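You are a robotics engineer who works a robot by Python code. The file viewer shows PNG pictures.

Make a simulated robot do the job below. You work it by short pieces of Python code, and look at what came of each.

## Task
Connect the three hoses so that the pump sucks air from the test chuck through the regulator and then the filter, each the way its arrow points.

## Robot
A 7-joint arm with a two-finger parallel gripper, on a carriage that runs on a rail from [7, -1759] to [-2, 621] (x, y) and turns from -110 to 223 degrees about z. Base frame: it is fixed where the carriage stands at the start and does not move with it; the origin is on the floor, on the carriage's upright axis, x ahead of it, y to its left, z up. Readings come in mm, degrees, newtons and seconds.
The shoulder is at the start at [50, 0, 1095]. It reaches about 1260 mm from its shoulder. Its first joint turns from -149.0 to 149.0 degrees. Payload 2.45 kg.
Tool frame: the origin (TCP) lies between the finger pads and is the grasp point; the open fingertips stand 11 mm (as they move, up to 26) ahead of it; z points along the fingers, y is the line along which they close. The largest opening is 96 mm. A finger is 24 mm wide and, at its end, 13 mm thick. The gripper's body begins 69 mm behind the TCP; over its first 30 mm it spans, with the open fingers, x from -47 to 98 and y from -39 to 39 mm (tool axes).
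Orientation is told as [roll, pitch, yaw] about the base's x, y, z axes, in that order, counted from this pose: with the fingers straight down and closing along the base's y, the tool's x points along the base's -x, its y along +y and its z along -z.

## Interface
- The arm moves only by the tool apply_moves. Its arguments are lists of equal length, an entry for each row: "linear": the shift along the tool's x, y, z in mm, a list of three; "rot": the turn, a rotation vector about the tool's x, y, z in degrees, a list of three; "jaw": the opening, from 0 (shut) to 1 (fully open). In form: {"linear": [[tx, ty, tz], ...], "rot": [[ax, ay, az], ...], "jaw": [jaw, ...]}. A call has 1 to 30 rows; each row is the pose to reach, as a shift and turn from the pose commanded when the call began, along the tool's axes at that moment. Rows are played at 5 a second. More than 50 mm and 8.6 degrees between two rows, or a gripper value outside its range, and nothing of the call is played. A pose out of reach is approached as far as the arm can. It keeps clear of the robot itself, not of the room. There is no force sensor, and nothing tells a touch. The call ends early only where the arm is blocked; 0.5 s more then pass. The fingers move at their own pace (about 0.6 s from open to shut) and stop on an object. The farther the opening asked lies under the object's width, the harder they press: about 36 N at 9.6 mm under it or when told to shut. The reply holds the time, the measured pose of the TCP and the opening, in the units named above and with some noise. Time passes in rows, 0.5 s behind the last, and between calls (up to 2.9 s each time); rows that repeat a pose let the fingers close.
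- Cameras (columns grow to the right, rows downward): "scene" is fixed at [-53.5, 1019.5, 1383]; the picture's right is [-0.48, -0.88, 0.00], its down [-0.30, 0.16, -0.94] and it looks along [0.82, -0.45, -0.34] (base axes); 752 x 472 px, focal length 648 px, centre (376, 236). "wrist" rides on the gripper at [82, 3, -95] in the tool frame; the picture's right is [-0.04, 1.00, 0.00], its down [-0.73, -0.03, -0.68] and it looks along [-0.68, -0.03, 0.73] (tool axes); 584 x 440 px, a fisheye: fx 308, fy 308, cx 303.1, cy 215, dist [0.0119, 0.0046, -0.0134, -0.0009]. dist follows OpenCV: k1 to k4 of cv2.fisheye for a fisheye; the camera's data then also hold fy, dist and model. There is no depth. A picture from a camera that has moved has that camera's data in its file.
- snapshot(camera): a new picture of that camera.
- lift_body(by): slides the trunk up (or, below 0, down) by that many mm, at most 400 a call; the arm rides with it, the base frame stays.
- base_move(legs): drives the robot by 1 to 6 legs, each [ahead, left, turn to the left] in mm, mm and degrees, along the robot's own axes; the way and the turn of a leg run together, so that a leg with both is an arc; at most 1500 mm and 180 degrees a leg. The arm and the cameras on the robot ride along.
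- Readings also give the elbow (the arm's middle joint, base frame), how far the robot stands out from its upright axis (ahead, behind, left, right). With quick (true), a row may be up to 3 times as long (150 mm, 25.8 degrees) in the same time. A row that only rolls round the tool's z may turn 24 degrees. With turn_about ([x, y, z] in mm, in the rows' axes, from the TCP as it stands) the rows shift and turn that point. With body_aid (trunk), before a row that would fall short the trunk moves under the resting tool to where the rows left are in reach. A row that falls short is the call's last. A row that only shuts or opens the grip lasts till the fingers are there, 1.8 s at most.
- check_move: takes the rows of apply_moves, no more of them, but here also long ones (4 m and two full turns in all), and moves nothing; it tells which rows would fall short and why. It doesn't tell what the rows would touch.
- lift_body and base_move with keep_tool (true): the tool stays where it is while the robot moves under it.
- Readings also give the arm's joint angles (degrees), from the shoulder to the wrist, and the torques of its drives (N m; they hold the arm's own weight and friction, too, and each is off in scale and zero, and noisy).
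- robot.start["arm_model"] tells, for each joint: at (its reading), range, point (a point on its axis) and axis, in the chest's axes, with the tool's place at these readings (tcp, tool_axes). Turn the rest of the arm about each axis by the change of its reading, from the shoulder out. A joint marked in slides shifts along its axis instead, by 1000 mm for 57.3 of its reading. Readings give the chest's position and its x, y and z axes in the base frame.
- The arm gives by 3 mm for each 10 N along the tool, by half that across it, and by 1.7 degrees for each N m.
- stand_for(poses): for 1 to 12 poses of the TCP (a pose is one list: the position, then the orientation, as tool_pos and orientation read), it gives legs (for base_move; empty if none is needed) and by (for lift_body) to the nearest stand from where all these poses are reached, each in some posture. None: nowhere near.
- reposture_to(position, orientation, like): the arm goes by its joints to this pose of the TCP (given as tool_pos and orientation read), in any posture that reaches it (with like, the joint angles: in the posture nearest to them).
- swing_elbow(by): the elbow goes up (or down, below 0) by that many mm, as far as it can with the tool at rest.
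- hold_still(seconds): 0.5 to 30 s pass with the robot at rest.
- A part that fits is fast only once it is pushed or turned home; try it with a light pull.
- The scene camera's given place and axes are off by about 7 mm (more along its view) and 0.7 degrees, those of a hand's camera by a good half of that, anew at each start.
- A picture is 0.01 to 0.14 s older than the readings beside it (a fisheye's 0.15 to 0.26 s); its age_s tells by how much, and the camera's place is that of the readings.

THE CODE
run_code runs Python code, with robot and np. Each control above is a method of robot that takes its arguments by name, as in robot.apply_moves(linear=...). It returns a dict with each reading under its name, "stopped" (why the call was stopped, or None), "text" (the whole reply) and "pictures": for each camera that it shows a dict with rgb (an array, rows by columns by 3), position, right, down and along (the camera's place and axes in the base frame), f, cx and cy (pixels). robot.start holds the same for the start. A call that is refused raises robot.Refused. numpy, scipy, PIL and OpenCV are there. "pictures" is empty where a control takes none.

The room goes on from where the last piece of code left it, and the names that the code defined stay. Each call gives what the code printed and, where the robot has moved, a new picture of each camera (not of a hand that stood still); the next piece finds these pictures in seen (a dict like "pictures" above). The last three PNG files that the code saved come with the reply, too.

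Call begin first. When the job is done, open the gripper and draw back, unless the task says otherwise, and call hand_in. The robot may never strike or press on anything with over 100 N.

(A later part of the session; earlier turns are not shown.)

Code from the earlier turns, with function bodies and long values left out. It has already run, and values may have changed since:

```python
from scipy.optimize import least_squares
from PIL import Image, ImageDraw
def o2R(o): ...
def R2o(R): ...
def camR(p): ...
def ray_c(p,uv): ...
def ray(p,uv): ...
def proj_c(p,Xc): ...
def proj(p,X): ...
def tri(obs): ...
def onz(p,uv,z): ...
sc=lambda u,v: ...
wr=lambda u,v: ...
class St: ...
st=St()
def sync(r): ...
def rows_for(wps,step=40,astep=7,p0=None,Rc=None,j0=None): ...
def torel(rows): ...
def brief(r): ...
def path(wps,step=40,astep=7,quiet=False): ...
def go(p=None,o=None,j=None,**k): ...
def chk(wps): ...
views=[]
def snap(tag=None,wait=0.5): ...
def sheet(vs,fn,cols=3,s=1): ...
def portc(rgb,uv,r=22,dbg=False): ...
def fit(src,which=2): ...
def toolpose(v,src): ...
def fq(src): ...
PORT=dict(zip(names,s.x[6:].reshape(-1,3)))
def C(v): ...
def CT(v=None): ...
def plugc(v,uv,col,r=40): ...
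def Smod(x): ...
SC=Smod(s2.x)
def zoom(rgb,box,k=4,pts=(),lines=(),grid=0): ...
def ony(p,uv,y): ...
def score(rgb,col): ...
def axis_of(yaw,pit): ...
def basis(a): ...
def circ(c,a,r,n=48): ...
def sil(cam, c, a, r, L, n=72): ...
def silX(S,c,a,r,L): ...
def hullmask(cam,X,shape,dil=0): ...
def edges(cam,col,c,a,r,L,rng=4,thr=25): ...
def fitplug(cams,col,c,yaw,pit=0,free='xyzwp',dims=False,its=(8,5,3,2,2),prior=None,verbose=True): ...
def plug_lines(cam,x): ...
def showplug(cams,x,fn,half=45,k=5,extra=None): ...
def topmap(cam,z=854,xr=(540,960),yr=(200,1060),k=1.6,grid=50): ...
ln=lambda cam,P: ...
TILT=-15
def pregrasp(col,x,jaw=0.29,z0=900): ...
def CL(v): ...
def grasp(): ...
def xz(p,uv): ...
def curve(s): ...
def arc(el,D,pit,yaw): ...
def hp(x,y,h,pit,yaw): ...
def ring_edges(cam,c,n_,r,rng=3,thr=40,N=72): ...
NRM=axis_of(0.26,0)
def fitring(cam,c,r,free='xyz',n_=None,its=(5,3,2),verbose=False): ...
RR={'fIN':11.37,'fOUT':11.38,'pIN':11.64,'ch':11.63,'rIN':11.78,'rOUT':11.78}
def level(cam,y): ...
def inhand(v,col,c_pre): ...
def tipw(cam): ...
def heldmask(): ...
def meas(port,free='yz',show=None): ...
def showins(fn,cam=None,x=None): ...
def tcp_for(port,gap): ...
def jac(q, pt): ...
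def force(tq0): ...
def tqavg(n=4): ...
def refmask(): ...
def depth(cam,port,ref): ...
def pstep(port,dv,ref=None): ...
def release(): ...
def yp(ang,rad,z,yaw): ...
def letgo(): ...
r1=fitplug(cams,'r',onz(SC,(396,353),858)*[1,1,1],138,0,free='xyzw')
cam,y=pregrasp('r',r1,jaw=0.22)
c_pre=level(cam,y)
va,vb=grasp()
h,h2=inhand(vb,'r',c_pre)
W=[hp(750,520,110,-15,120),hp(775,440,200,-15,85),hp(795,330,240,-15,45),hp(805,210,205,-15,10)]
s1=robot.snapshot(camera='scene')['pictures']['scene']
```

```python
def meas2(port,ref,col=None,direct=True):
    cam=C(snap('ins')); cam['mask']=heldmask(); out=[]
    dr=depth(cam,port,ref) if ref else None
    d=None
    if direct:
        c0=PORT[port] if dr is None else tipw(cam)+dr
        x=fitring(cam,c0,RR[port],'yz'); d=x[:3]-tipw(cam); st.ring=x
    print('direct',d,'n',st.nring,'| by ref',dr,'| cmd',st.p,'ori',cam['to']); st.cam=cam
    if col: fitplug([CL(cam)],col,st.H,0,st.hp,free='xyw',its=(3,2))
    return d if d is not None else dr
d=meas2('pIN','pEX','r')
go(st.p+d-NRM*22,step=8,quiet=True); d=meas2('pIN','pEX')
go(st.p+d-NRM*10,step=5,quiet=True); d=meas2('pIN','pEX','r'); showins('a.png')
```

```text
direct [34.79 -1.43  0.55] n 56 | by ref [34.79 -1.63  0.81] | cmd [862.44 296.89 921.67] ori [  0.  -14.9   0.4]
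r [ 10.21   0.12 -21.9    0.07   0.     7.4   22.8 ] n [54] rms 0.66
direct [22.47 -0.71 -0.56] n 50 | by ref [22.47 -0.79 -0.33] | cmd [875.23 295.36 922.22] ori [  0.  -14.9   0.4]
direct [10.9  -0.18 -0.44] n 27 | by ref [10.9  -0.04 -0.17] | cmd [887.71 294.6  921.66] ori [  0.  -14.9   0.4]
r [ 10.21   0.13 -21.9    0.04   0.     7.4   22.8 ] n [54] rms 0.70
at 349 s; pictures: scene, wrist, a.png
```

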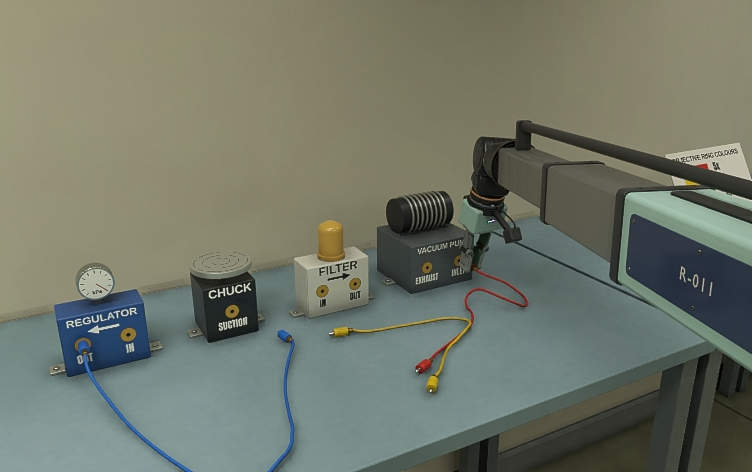

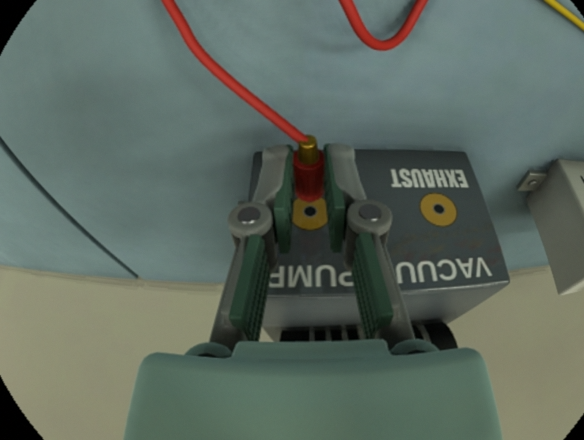

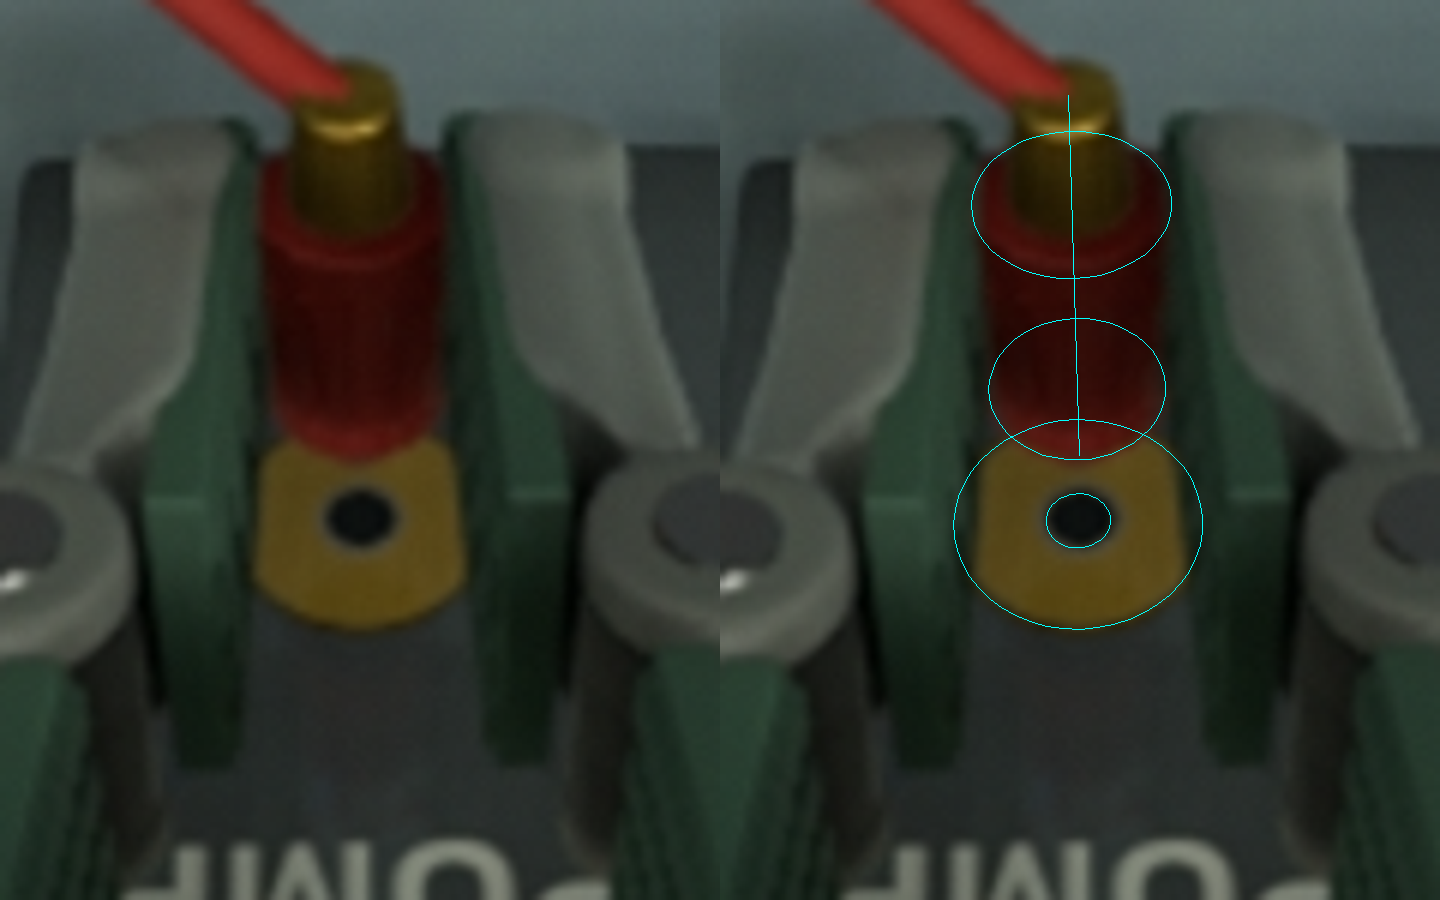

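```python
def insert(port,ref,d):
    go(st.p+d-NRM*3.5-[0,0,0.2],quiet=True); st.tq0=tqavg(); d=meas2(port,ref,direct=False)
    F=pstep(port,(d-NRM*(d@NRM)-[0,0,0.3])*0.8+NRM*(d@NRM-0.5),ref); hist=[]
    for i in range(18):
        F=pstep(port,NRM*1.5,ref); dep=-st.dd[0]; hist.append(dep)
        if F[0]>7 and dep<2.5: print('early resistance'); return False
        if F[0]>15 and len(hist)>2 and hist[-1]-hist[-3]<0.5 and dep>8.5: print('seated',dep); return True
        if F[0]>24: print('force limit',dep); return False
    return False
def pulltest(port,ref):
    lag=(st.p-st.cam['tp'])@NRM
    pstep(port,-NRM*lag*0.5,ref); pstep(port,-NRM*(lag*0.5-0.5),ref)
    n=0
    for i in range(4):
        F=pstep(port,-NRM*1.3,ref); n+=1
        if F[0]<-4.5: break
    dep=-st.dd[0]; F=pstep(port,NRM*1.3*n,ref); return dep
ok=insert('pIN','pEX',d)
if ok: print('depth under pull',pulltest('pIN','pEX'))
zoom(st.cam['rgb'],(250,125,370,275),6).save('a.png')
```

```text
direct None n 72 | by ref [3.22 0.29 1.05] | cmd [895.11 294.4  921.02] ori [  0.  -14.9   0.4]
cmd [897.83 294.64 921.62] read-cmd [-1.93  0.86  0.28] port-tip [ 0.62  0.34 -0.16] F [-0.04  0.02  0.22] w 14.7 pit -14.9
cmd [899.33 294.64 921.62] read-cmd [-0.33  2.16  0.28] port-tip [-0.84  0.08  0.05] F [ 1.1  -1.21  0.47] w 14.7 pit -14.8
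cmd [900.83 294.65 921.62] read-cmd [-2.03 -0.25  0.68] port-tip [-1.47  0.02  0.14] F [ 1.66 -2.04  0.38] w 14.7 pit -14.8
cmd [902.33 294.66 921.62] read-cmd [-3.43  0.64  0.58] port-tip [-2.67 -0.06  0.19] F [ 3.2  -0.76  0.42] w 14.7 pit -14.8
cmd [903.83 294.66 921.62] read-cmd [-3.53  0.44  2.18] port-tip [-3.17 -0.03  0.19] F [ 4.63 -1.41  0.54] w 14.7 pit -14.7
cmd [905.33 294.67 921.62] read-cmd [-3.03  1.63 -0.02] port-tip [-3.96 -0.02  0.09] F [ 6.18 -1.87  0.76] w 14.7 pit -14.5
cmd [906.83 294.68 921.62] read-cmd [-3.53  1.72 -1.22] port-tip [-4.88 -0.04  0.15] F [ 8.62 -1.32  0.82] w 14.7 pit -14.3
cmd [908.33 294.68 921.62] read-cmd [-4.73  1.72 -1.12] port-tip [-5.25 -0.11  0.21] F [ 9.14 -1.13  1.35] w 14.7 pit -14.3
cmd [909.83 294.69 921.62] read-cmd [-5.43  0.61  0.88] port-tip [-5.58  0.01  0.07] F [10.91 -2.37  0.92] w 14.7 pit -14.1
cmd [911.33 294.7  921.62] read-cmd [-5.43  1.7   0.58] port-tip [-8.45 -0.05  0.07] F [ 8.67 -1.76  1.17] w 14.7 pit -14.3
cmd [912.83 294.7  921.62] read-cmd [-4.83  1.5   0.68] port-tip [-9.75 -0.05  0.03] F [ 9.37 -2.23  1.22] w 14.7 pit -14.3
cmd [914.33 294.71 921.62] read-cmd [-6.33  1.49  0.78] port-tip [-9.76 -0.03  0.06] F [12.48 -2.7   0.28] w 14.7 pit -14.3
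cmd [915.83 294.72 921.62] read-cmd [-7.73  1.48  0.78] port-tip [-9.7   0.01  0.11] F [14.83 -2.26  0.97] w 14.7 pit -14.0
cmd [917.33 294.72 921.62] read-cmd [-8.93  1.48  0.68] port-tip [-9.93 -0.06  0.27] F [18.28 -3.58  1.77] w 14.7 pit -13.7
seated 9.929100488221252
cmd [912.87 294.7  921.62] read-cmd [-4.57  1.6   0.48] port-tip [-9.98 -0.11  0.36] F [ 9.5  -3.11  1.79] w 14.7 pit -14.2
cmd [908.91 294.69 921.62] read-cmd [-0.91  1.71  0.28] port-tip [-10.12  -0.15   0.25] F [ 0.62 -0.87  1.01] w 14.7 pit -14.9
cmd [907.61 294.68 921.62] read-cmd [0.29 1.72 0.18] port-tip [-10.06  -0.17   0.26] F [-2.67 -1.59  0.47] w 14.7 pit -14.9
cmd [906.31 294.67 921.62] read-cmd [ 1.89  2.03 -0.82] port-tip [-10.    -0.19   0.25] F [-5.39 -2.1   1.06] w 14.7 pit -15.2
cmd [908.91 294.69 921.62] read-cmd [-0.61  2.01 -0.72] port-tip [-10.1   -0.2    0.25] F [-0.95 -2.87  0.13] w 14.7 pit -15.0
depth under pull 9.996056536530205
at 370 s; pictures: scene, wrist, a.png
```

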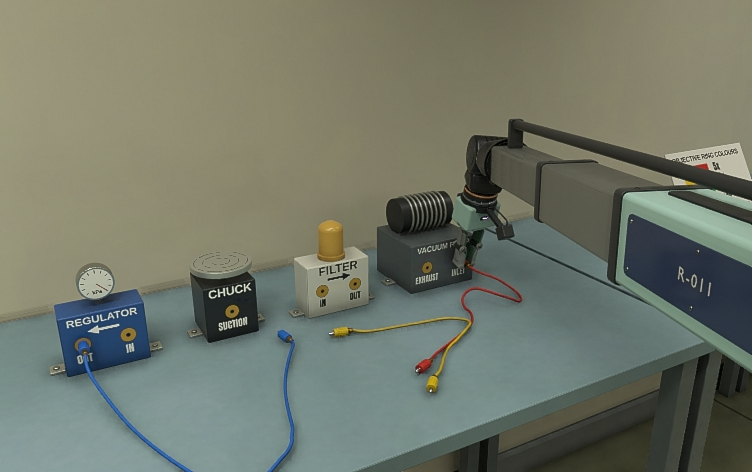

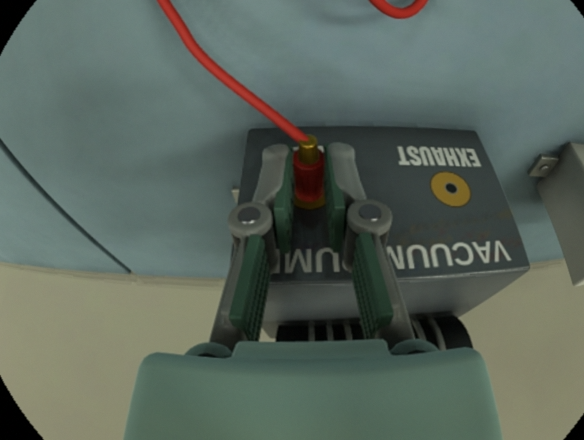

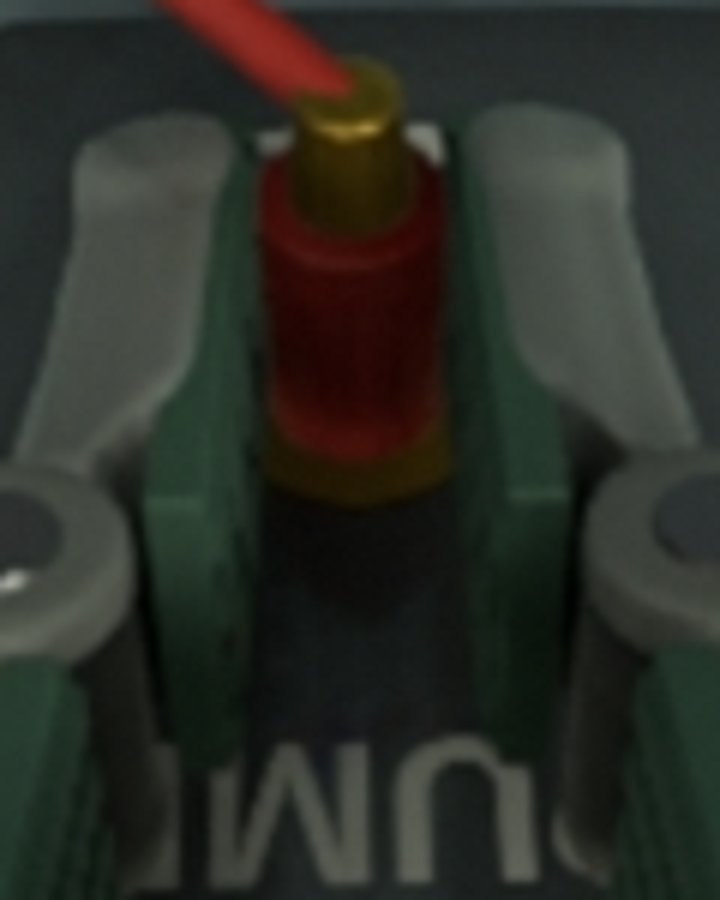

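```python
release()
go([870,340,975],[0,-5,-50],0.8,quiet=True); v=snap('seat'); cam=C(v)
u,w_=proj(cam,PORT['pIN'])[0].astype(int); zoom(v['rgb'],(u-70,w_-70,u+70,w_+50),7).save('a.png')
x=fitplug([cam],'r',PORT['pIN']-NRM*12,0,0,free='xy')
n0=len(views)
go([820,480,990],[0,-5,0],0.5,quiet=True)
go([825,610,935],[0,5,30],quiet=True); snap('y')
go([835,620,920],[0,0,80],quiet=True); snap('y')
go([838,595,910],[0,TILT,80],0.3,quiet=True); snap('y')
cams=[C(v) for v in views[n0:]]
y1=fitplug(cams,'y',[839,604,857.3],81,0,free='xyzw'); showplug(cams,y1,'b.png',70,4)
```

```text
t 374.1 pos [883.2, 296.3, 975.1] ori [0.1, -15.0, 0.5] w 34.3 err [-0.7  1.6 -1.5] q [21.3, 89.4, 10.8, 10.8, 5.8, -75.5, -22.5] stop None
r [918.16 295.65 899.77   0.     0.     7.4   22.8 ] n [53] rms 0.27
y [843.97 602.12 859.83  82.06   0.     7.4   22.8 ] n [54, 54, 54] rms 0.43
at 385 s; pictures: scene, wrist, a.png, b.png
```

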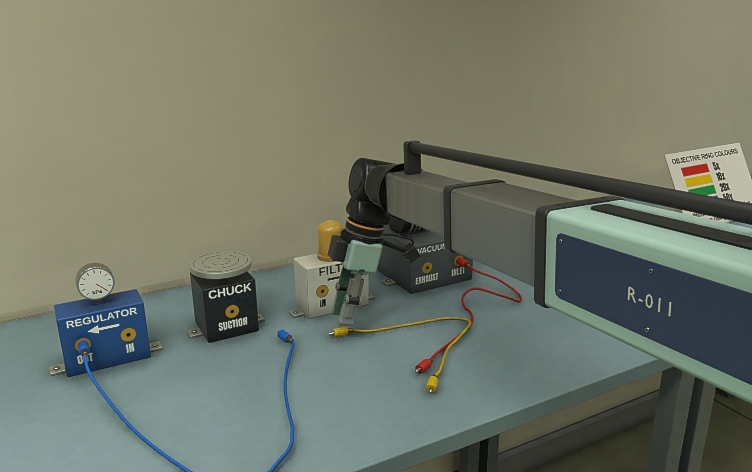

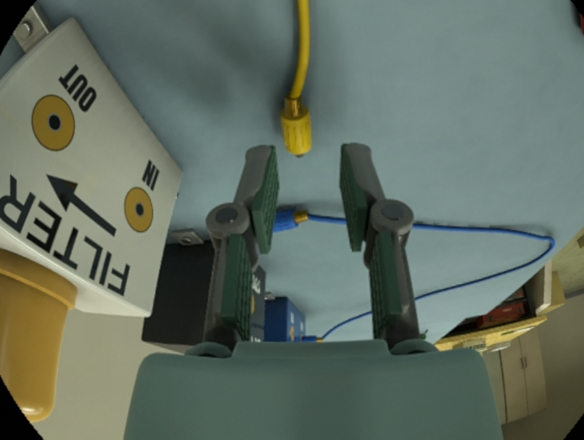

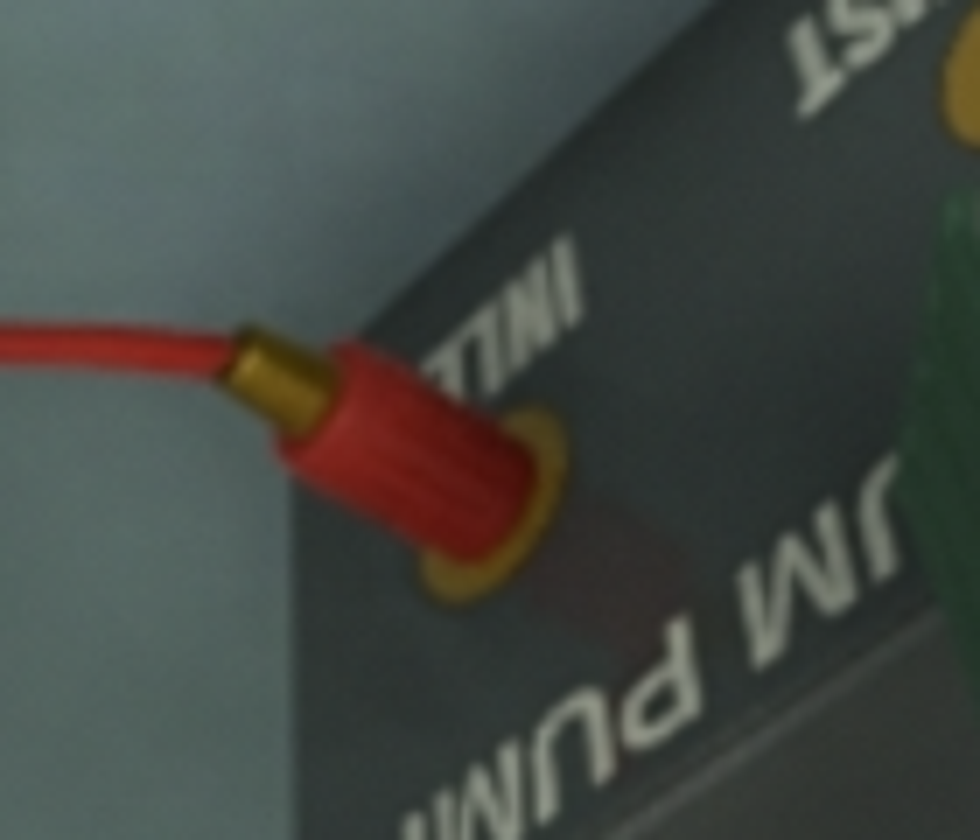

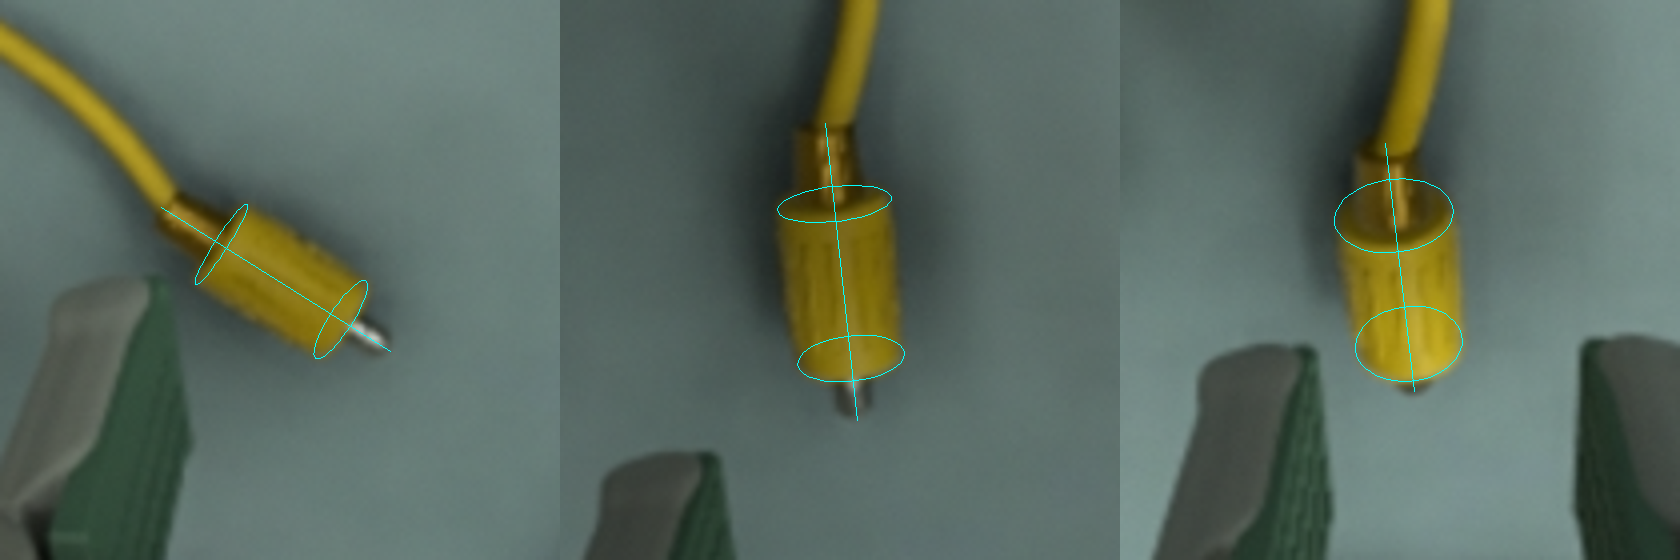

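```python
y1[:3]=[844,603.5,857.3]
cam,y=pregrasp('y',y1,jaw=0.3); c_pre=level(cam,y); print(c_pre)
for k in ('fIN','fOUT'):
    try: print(k,fitring(cam,PORT[k],RR[k],'xyz',verbose=True)[:3]-PORT[k])
    except Exception as e: print(k,e)
va,vb=grasp(); h,h2=inhand(vb,'y',c_pre); showplug([CL(va),CL(vb)],h,'a.png',60,6)
```

```text
y [844.63 602.88 857.3   82.45   0.     7.4   22.8 ] n [54] rms 0.39
 corr [ 1.18 -0.92] yaw 0.6481343524589818
y [844.68 603.93 857.3   82.37   0.     7.4   22.8 ] n [54] rms 0.49
 corr [0.13 0.98] yaw 0.5742250749450193
y [844.03 603.88 857.3   82.23   0.     7.4   22.8 ] n [54] rms 0.55
plug in tool [-3.7   0.48 23.85]
t 389.6 pos [842.2, 594.4, 879.8] ori [0.1, -14.9, 82.4] w 29.3 err [-1.8  0.4  0.6] q [4.3, 82.4, 9.7, 9.7, 15.0, -81.8, -88.8] stop None
[0.75, 25.6, -5.41, -5.45, 0.37, 0.27, -0.09]
[  9.75   0.48 -22.08]
[926.98 596.9  900.52  11.37] 72 rms 0.05
fIN [-0.98 -1.31  0.87]
[926.68 531.02 900.63  11.38] 63 rms 0.10
fOUT [-1.28 -1.16  0.79]
t 391.1 pos [842.2, 594.3, 879.7] ori [0.0, -14.9, 82.4] w 14.6 err [-1.8  0.3  0.5] q [4.3, 82.3, 9.7, 9.7, 15.0, -81.8, -88.8] stop None
t 392.8 pos [843.1, 593.9, 903.9] ori [0.0, -14.9, 82.4] w 14.6 err [-0.9 -0.1 -0.3] q [4.3, 84.1, 9.6, 9.6, 14.9, -83.5, -88.3] stop None
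y [  9.81   0.28 -22.08  -0.17   0.     7.4   22.8 ] n [54] rms 0.46
y [  9.65   0.27 -22.08  -0.11   1.45   7.4   22.8 ] n [54] rms 0.45
at 393 s; pictures: scene, wrist, a.png
```

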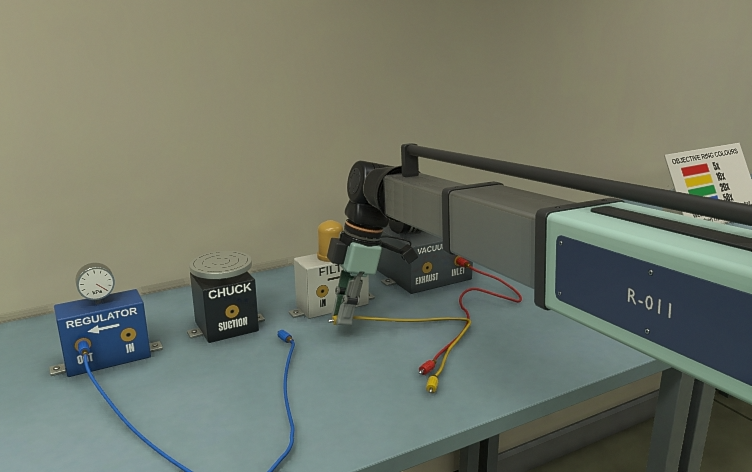

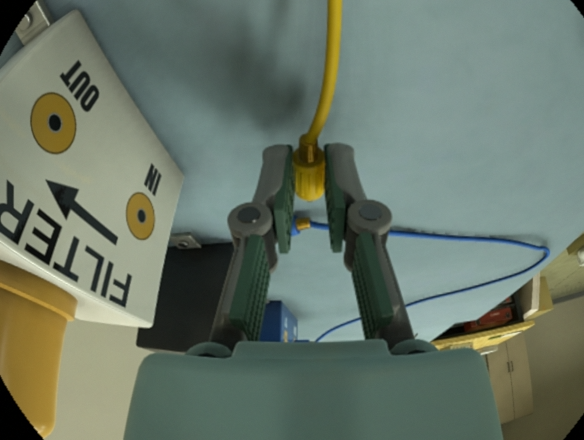

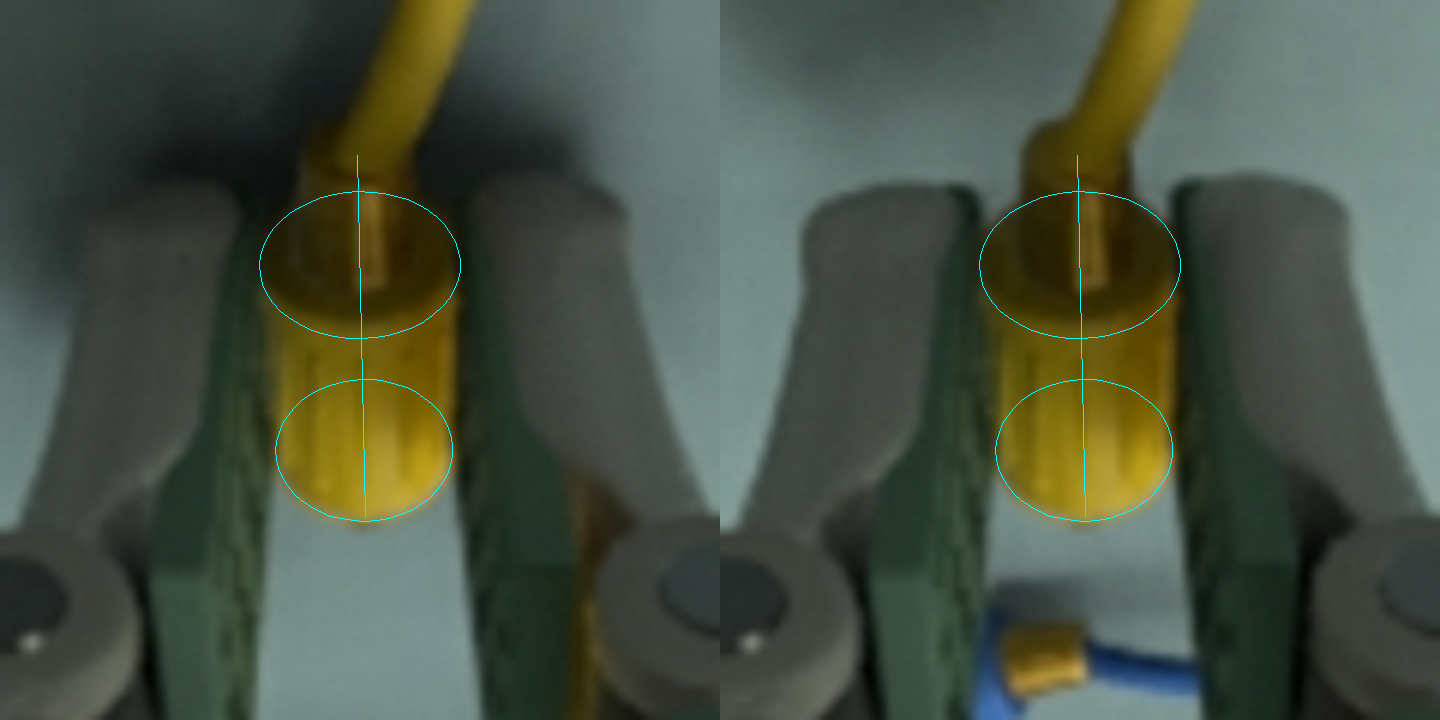

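```python
st.H=np.array([9.3,0.2,-21.7]); st.hp=0.0
W=[hp(810,590,160,-15,80),hp(750,600,330,-30,60),hp(795,690,300,-25,40)]
chk(W); path(W,step=12,astep=5)
s1=robot.snapshot(camera='scene')['pictures']['scene']; Image.fromarray(s1['rgb']).save('a.png')
path([hp(830,760,190,-15,20),(tcp_for('ch',45),[0,TILT,0.3])],step=12,astep=5)
```

```text
every row is in reach
t 401.7 pos [782.1, 683.7, 1169.9] ori [-0.3, -25.0, 40.2] w 14.6 err [-2.4  2.5 -0.2] q [-2.3, 104.5, 6.5, 6.5, 14.8, -84.3, -36.7] stop None
t 407.5 pos [850.3, 765.0, 920.8] ori [0.0, -14.8, 0.5] w 14.6 err [-0.8  0.2 -0.8] q [-12.6, 85.2, 8.8, 8.8, -3.3, -70.7, 12.9] stop None
at 407 s; pictures: scene, wrist, a.png
```

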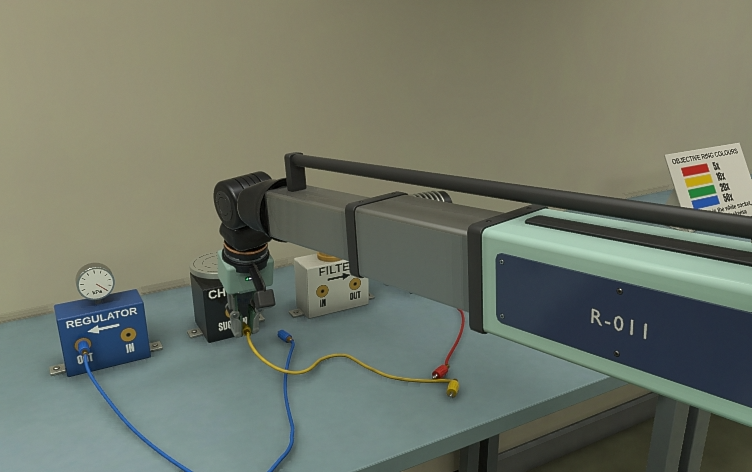

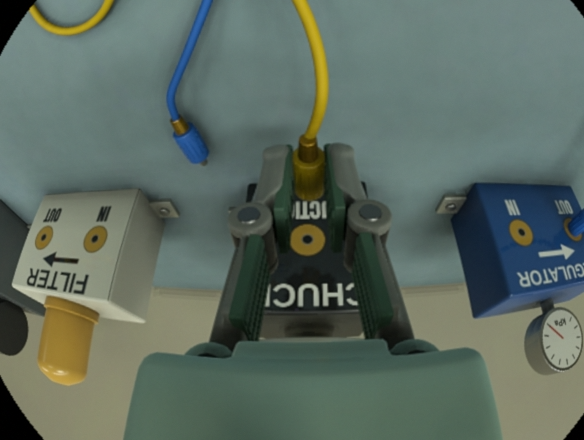

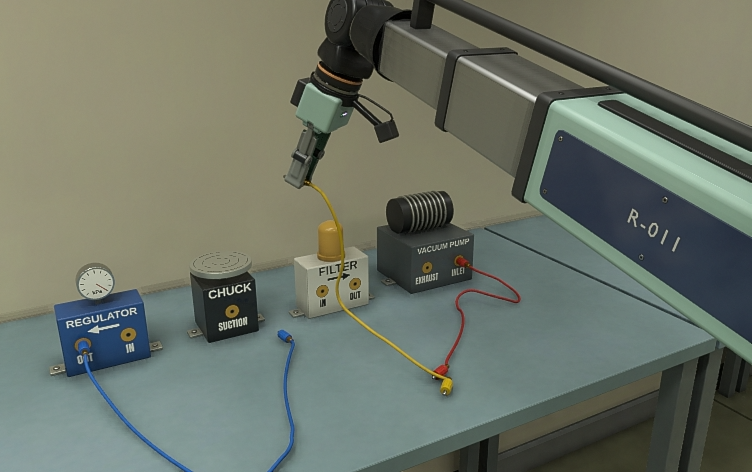

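```python
st.bias=np.zeros(3)
def depth(cam,port,ref):
    cam=dict(cam); cam['mask']=refmask(); refs=[ref] if isinstance(ref,str) else ref
    xs=[fitring(cam,PORT[k],RR[k],'xyz') for k in refs]
    if len(refs)==1: off=xs[0][:3]-PORT[refs[0]]
    else:
        uv=[proj(cam,x[:3])[0] for x in xs]
        off=least_squares(lambda o:np.concatenate([proj(cam,PORT[k]+o)[0]-u for k,u in zip(refs,uv)]),np.zeros(3)).x
    return PORT[port]+off-tipw(cam)+st.bias
REF=['fIN','rIN']
d=meas2('ch',REF,'y')
go(st.p+d-NRM*24,step=8,quiet=True); d=meas2('ch',REF)
go(st.p+d-NRM*12,step=5,quiet=True); d=meas2('ch',REF,'y'); showins('a.png')
```

```text
direct [45.79 -0.98  0.9 ] n 62 | by ref [45.79 -0.57  1.  ] | cmd [851.07 764.78 921.56] ori [  0.  -14.8   0.5]
y [  9.29   0.17 -21.7   -0.07   0.     7.4   22.8 ] n [54] rms 0.46
direct [24.04 -0.45 -0.81] n 53 | by ref [24.04 -0.03 -0.75] | cmd [872.87 763.69 922.46] ori [  0.  -14.8   0.5]
direct [12.52 -0.47  0.23] n 31 | by ref [12.52  0.14  0.23] | cmd [884.9  763.19 921.65] ori [  0.  -14.8   0.5]
y [  9.05   0.21 -21.7    0.11   0.     7.4   22.8 ] n [42] rms 0.51
at 411 s; pictures: scene, wrist, a.png
```

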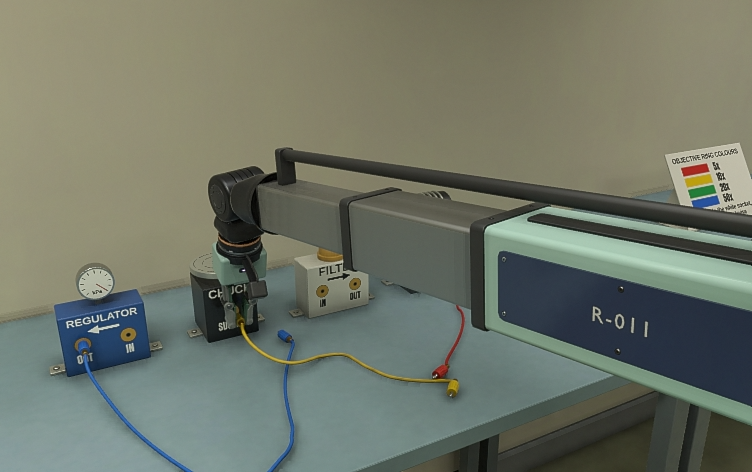

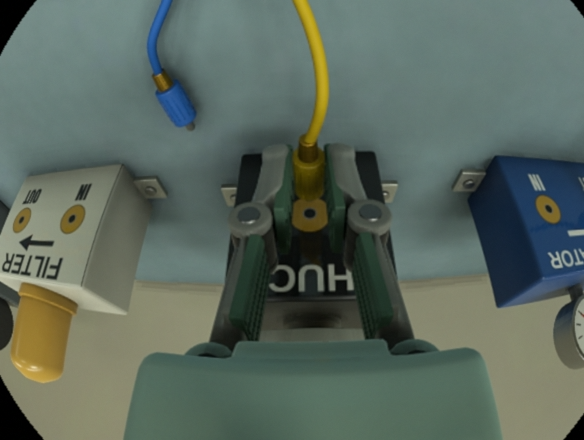

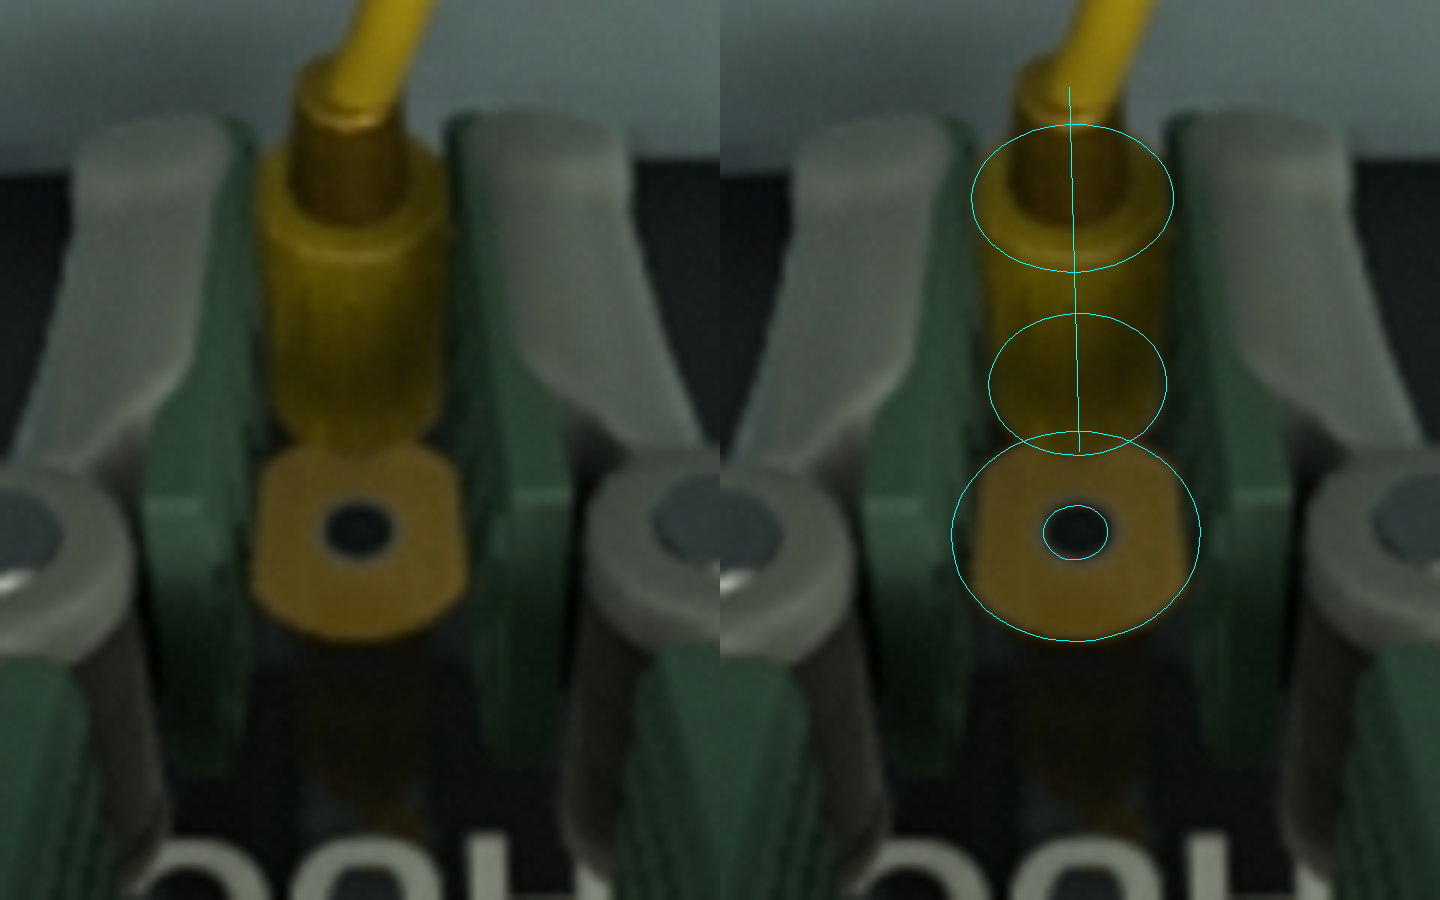

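```python
st.bias=np.array([0,-0.45,-0.05])
ok=insert('ch',REF,d)
if ok: print('depth under pull',pulltest('ch',REF))
zoom(st.cam['rgb'],(250,125,370,275),6).save('a.png')
```

```text
direct None n 72 | by ref [3.45 0.1  0.32] | cmd [893.93 762.7  921.68] ori [  0.  -14.8   0.5]
cmd [896.87 762.78 921.69] read-cmd [-0.57  0.32 -0.59] port-tip [0.24 0.51 0.35] F [ 0.29  0.08 -0.32] w 14.6 pit -14.8
cmd [898.37 762.79 921.69] read-cmd [-1.87  0.51  0.81] port-tip [-0.67  0.85  0.41] F [ 0.15 -0.    0.08] w 14.6 pit -14.8
cmd [899.87 762.8  921.69] read-cmd [-1.87  1.7  -0.49] port-tip [-1.81 -0.29  0.15] F [ 1.66 -1.64 -0.53] w 14.6 pit -14.7
cmd [901.37 762.8  921.69] read-cmd [-2.47  0.2  -0.59] port-tip [-2.97 -0.17  0.16] F [ 2.44 -2.05  0.63] w 14.6 pit -14.8
cmd [902.87 762.81 921.69] read-cmd [-1.87  1.29 -0.79] port-tip [-3.66 -0.3   0.18] F [ 4.67 -1.45  0.16] w 14.6 pit -14.6
cmd [904.37 762.82 921.69] read-cmd [-2.97  1.98 -0.39] port-tip [-4.55 -0.2   0.15] F [ 5.86 -2.09  0.57] w 14.6 pit -14.6
cmd [905.87 762.82 921.69] read-cmd [-3.97  1.98 -0.29] port-tip [-4.97 -0.49  0.14] F [ 6.91 -1.93  0.01] w 14.6 pit -14.5
cmd [907.37 762.83 921.69] read-cmd [-4.57  1.07  0.11] port-tip [-5.64 -0.39  0.14] F [ 8.97 -1.18  0.23] w 14.6 pit -14.3
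cmd [908.87 762.84 921.69] read-cmd [-6.17  0.56 -0.69] port-tip [-6.24 -0.33  0.16] F [11.41 -2.55 -0.13] w 14.6 pit -14.2
cmd [910.37 762.84 921.69] read-cmd [-5.17  0.96  0.41] port-tip [-8.57 -0.44  0.15] F [ 9.19 -2.81  0.77] w 14.6 pit -14.3
cmd [911.87 762.85 921.69] read-cmd [-4.97  0.75 -0.59] port-tip [-10.11  -0.42   0.18] F [ 9.12 -1.71  1.46] w 14.6 pit -14.3
cmd [913.37 762.86 921.69] read-cmd [-6.67  0.94 -0.29] port-tip [-10.58  -0.4    0.17] F [11.39 -2.18  0.52] w 14.6 pit -14.2
cmd [914.87 762.87 921.69] read-cmd [-8.07  1.03 -0.29] port-tip [-10.57  -0.29   0.16] F [14.7  -1.79 -1.03] w 14.6 pit -14.1
cmd [916.37 762.87 921.69] read-cmd [-9.57  0.93 -0.19] port-tip [-10.58  -0.27   0.19] F [16.6  -2.42 -1.96] w 14.6 pit -14.0
seated 10.581468844928622
cmd [911.59 762.85 921.69] read-cmd [-4.99  0.95 -0.49] port-tip [-10.61  -0.51   0.17] F [ 7.87 -2.35 -1.38] w 14.6 pit -14.5
cmd [907.3  762.83 921.69] read-cmd [-0.8   0.97 -0.69] port-tip [-10.59  -0.51   0.14] F [-1.53 -1.72  0.83] w 14.6 pit -15.1
cmd [906.   762.82 921.69] read-cmd [ 0.3   0.98 -0.69] port-tip [-10.56  -0.43   0.11] F [-5.2  -2.41  0.75] w 14.6 pit -15.2
cmd [907.3  762.83 921.69] read-cmd [-0.9   0.97 -0.69] port-tip [-10.55  -0.56   0.11] F [-2.41 -1.57  0.11] w 14.6 pit -15.1
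depth under pull 10.563670162687345
at 432 s; pictures: scene, wrist, a.png
```

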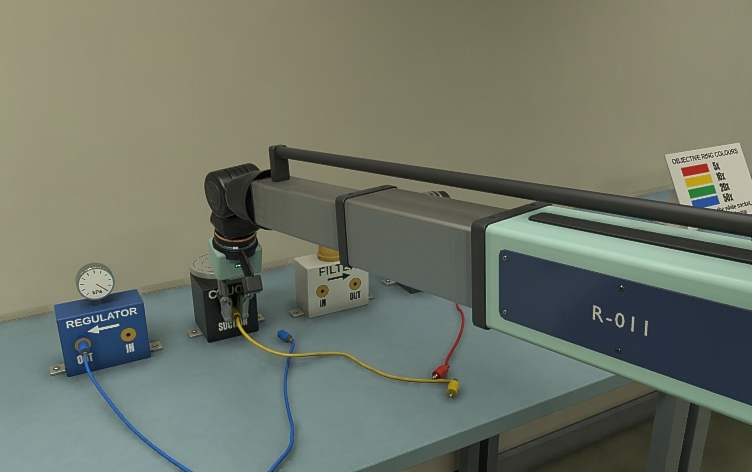

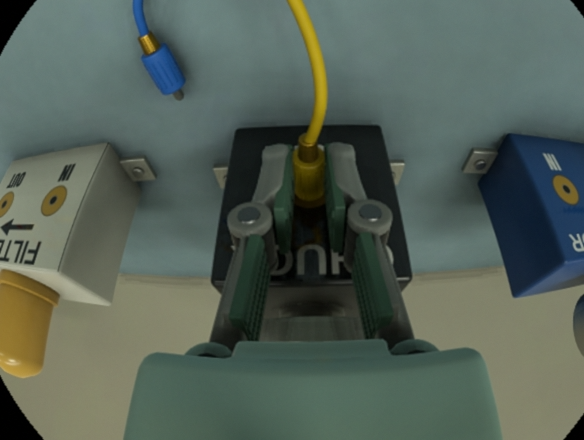

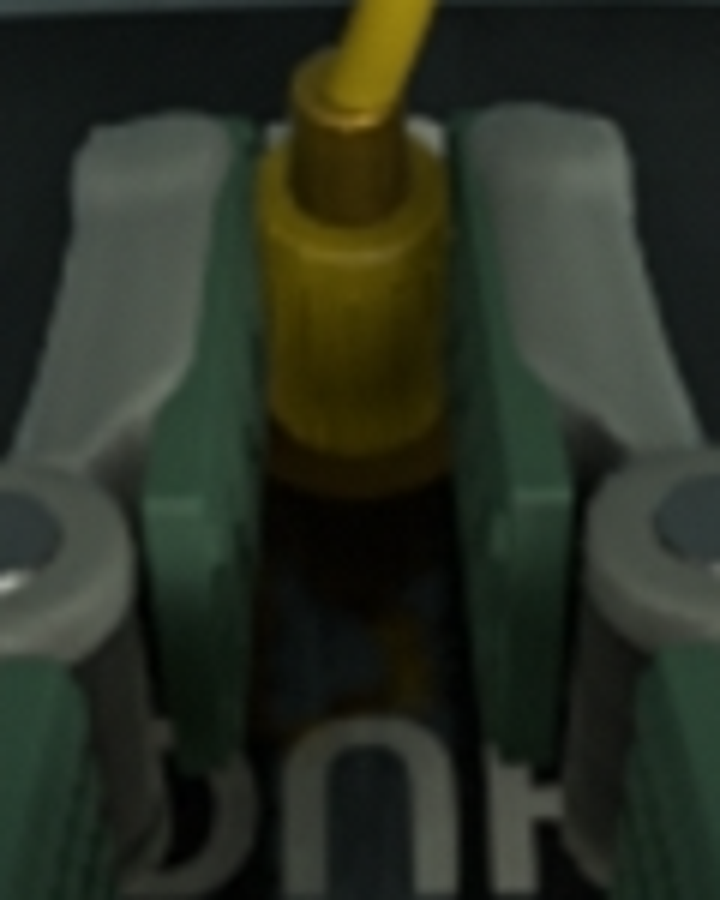

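```python
go(st.p+NRM*0.7,quiet=True); release(); st.bias=np.zeros(3)
cy=onz(SC,(454,387),858); cr=onz(SC,(441,371),858); print(cy,cr)
n0=len(views)
path([([800,700,1000],[0,-5,20],0.6),([650,540,950],[0,10,30])],quiet=True); snap('y')
go([620,560,935],[0,10,90],quiet=True); snap('y')
go([600,540,925],[0,0,140]); snap('y')
sheet(views[n0:],'a.png',2,1.5)
cams=[C(v) for v in views[n0:]]
topmap(cams[1],856,xr=(520,760),yr=(450,700),k=3.5).save('b.png')
```

```text
t 435.8 pos [881.3, 762.8, 977.3] ori [0.1, -15.0, 0.5] w 34.6 err [-1.7 -0.   0.6] q [-11.9, 89.3, 9.6, 9.6, -3.0, -74.6, 11.9] stop None
[608.38 531.88 858.  ] [654.16 523.87 858.  ]
t 443.7 pos [598.6, 540.7, 924.2] ori [-0.1, 0.0, 140.0] w 57.8 err [-1.4  0.7 -0.8] q [6.0, 84.5, 2.8, 2.8, 0.1, -84.5, -146.0] stop None
at 444 s; pictures: scene, wrist, a.png, b.png
```

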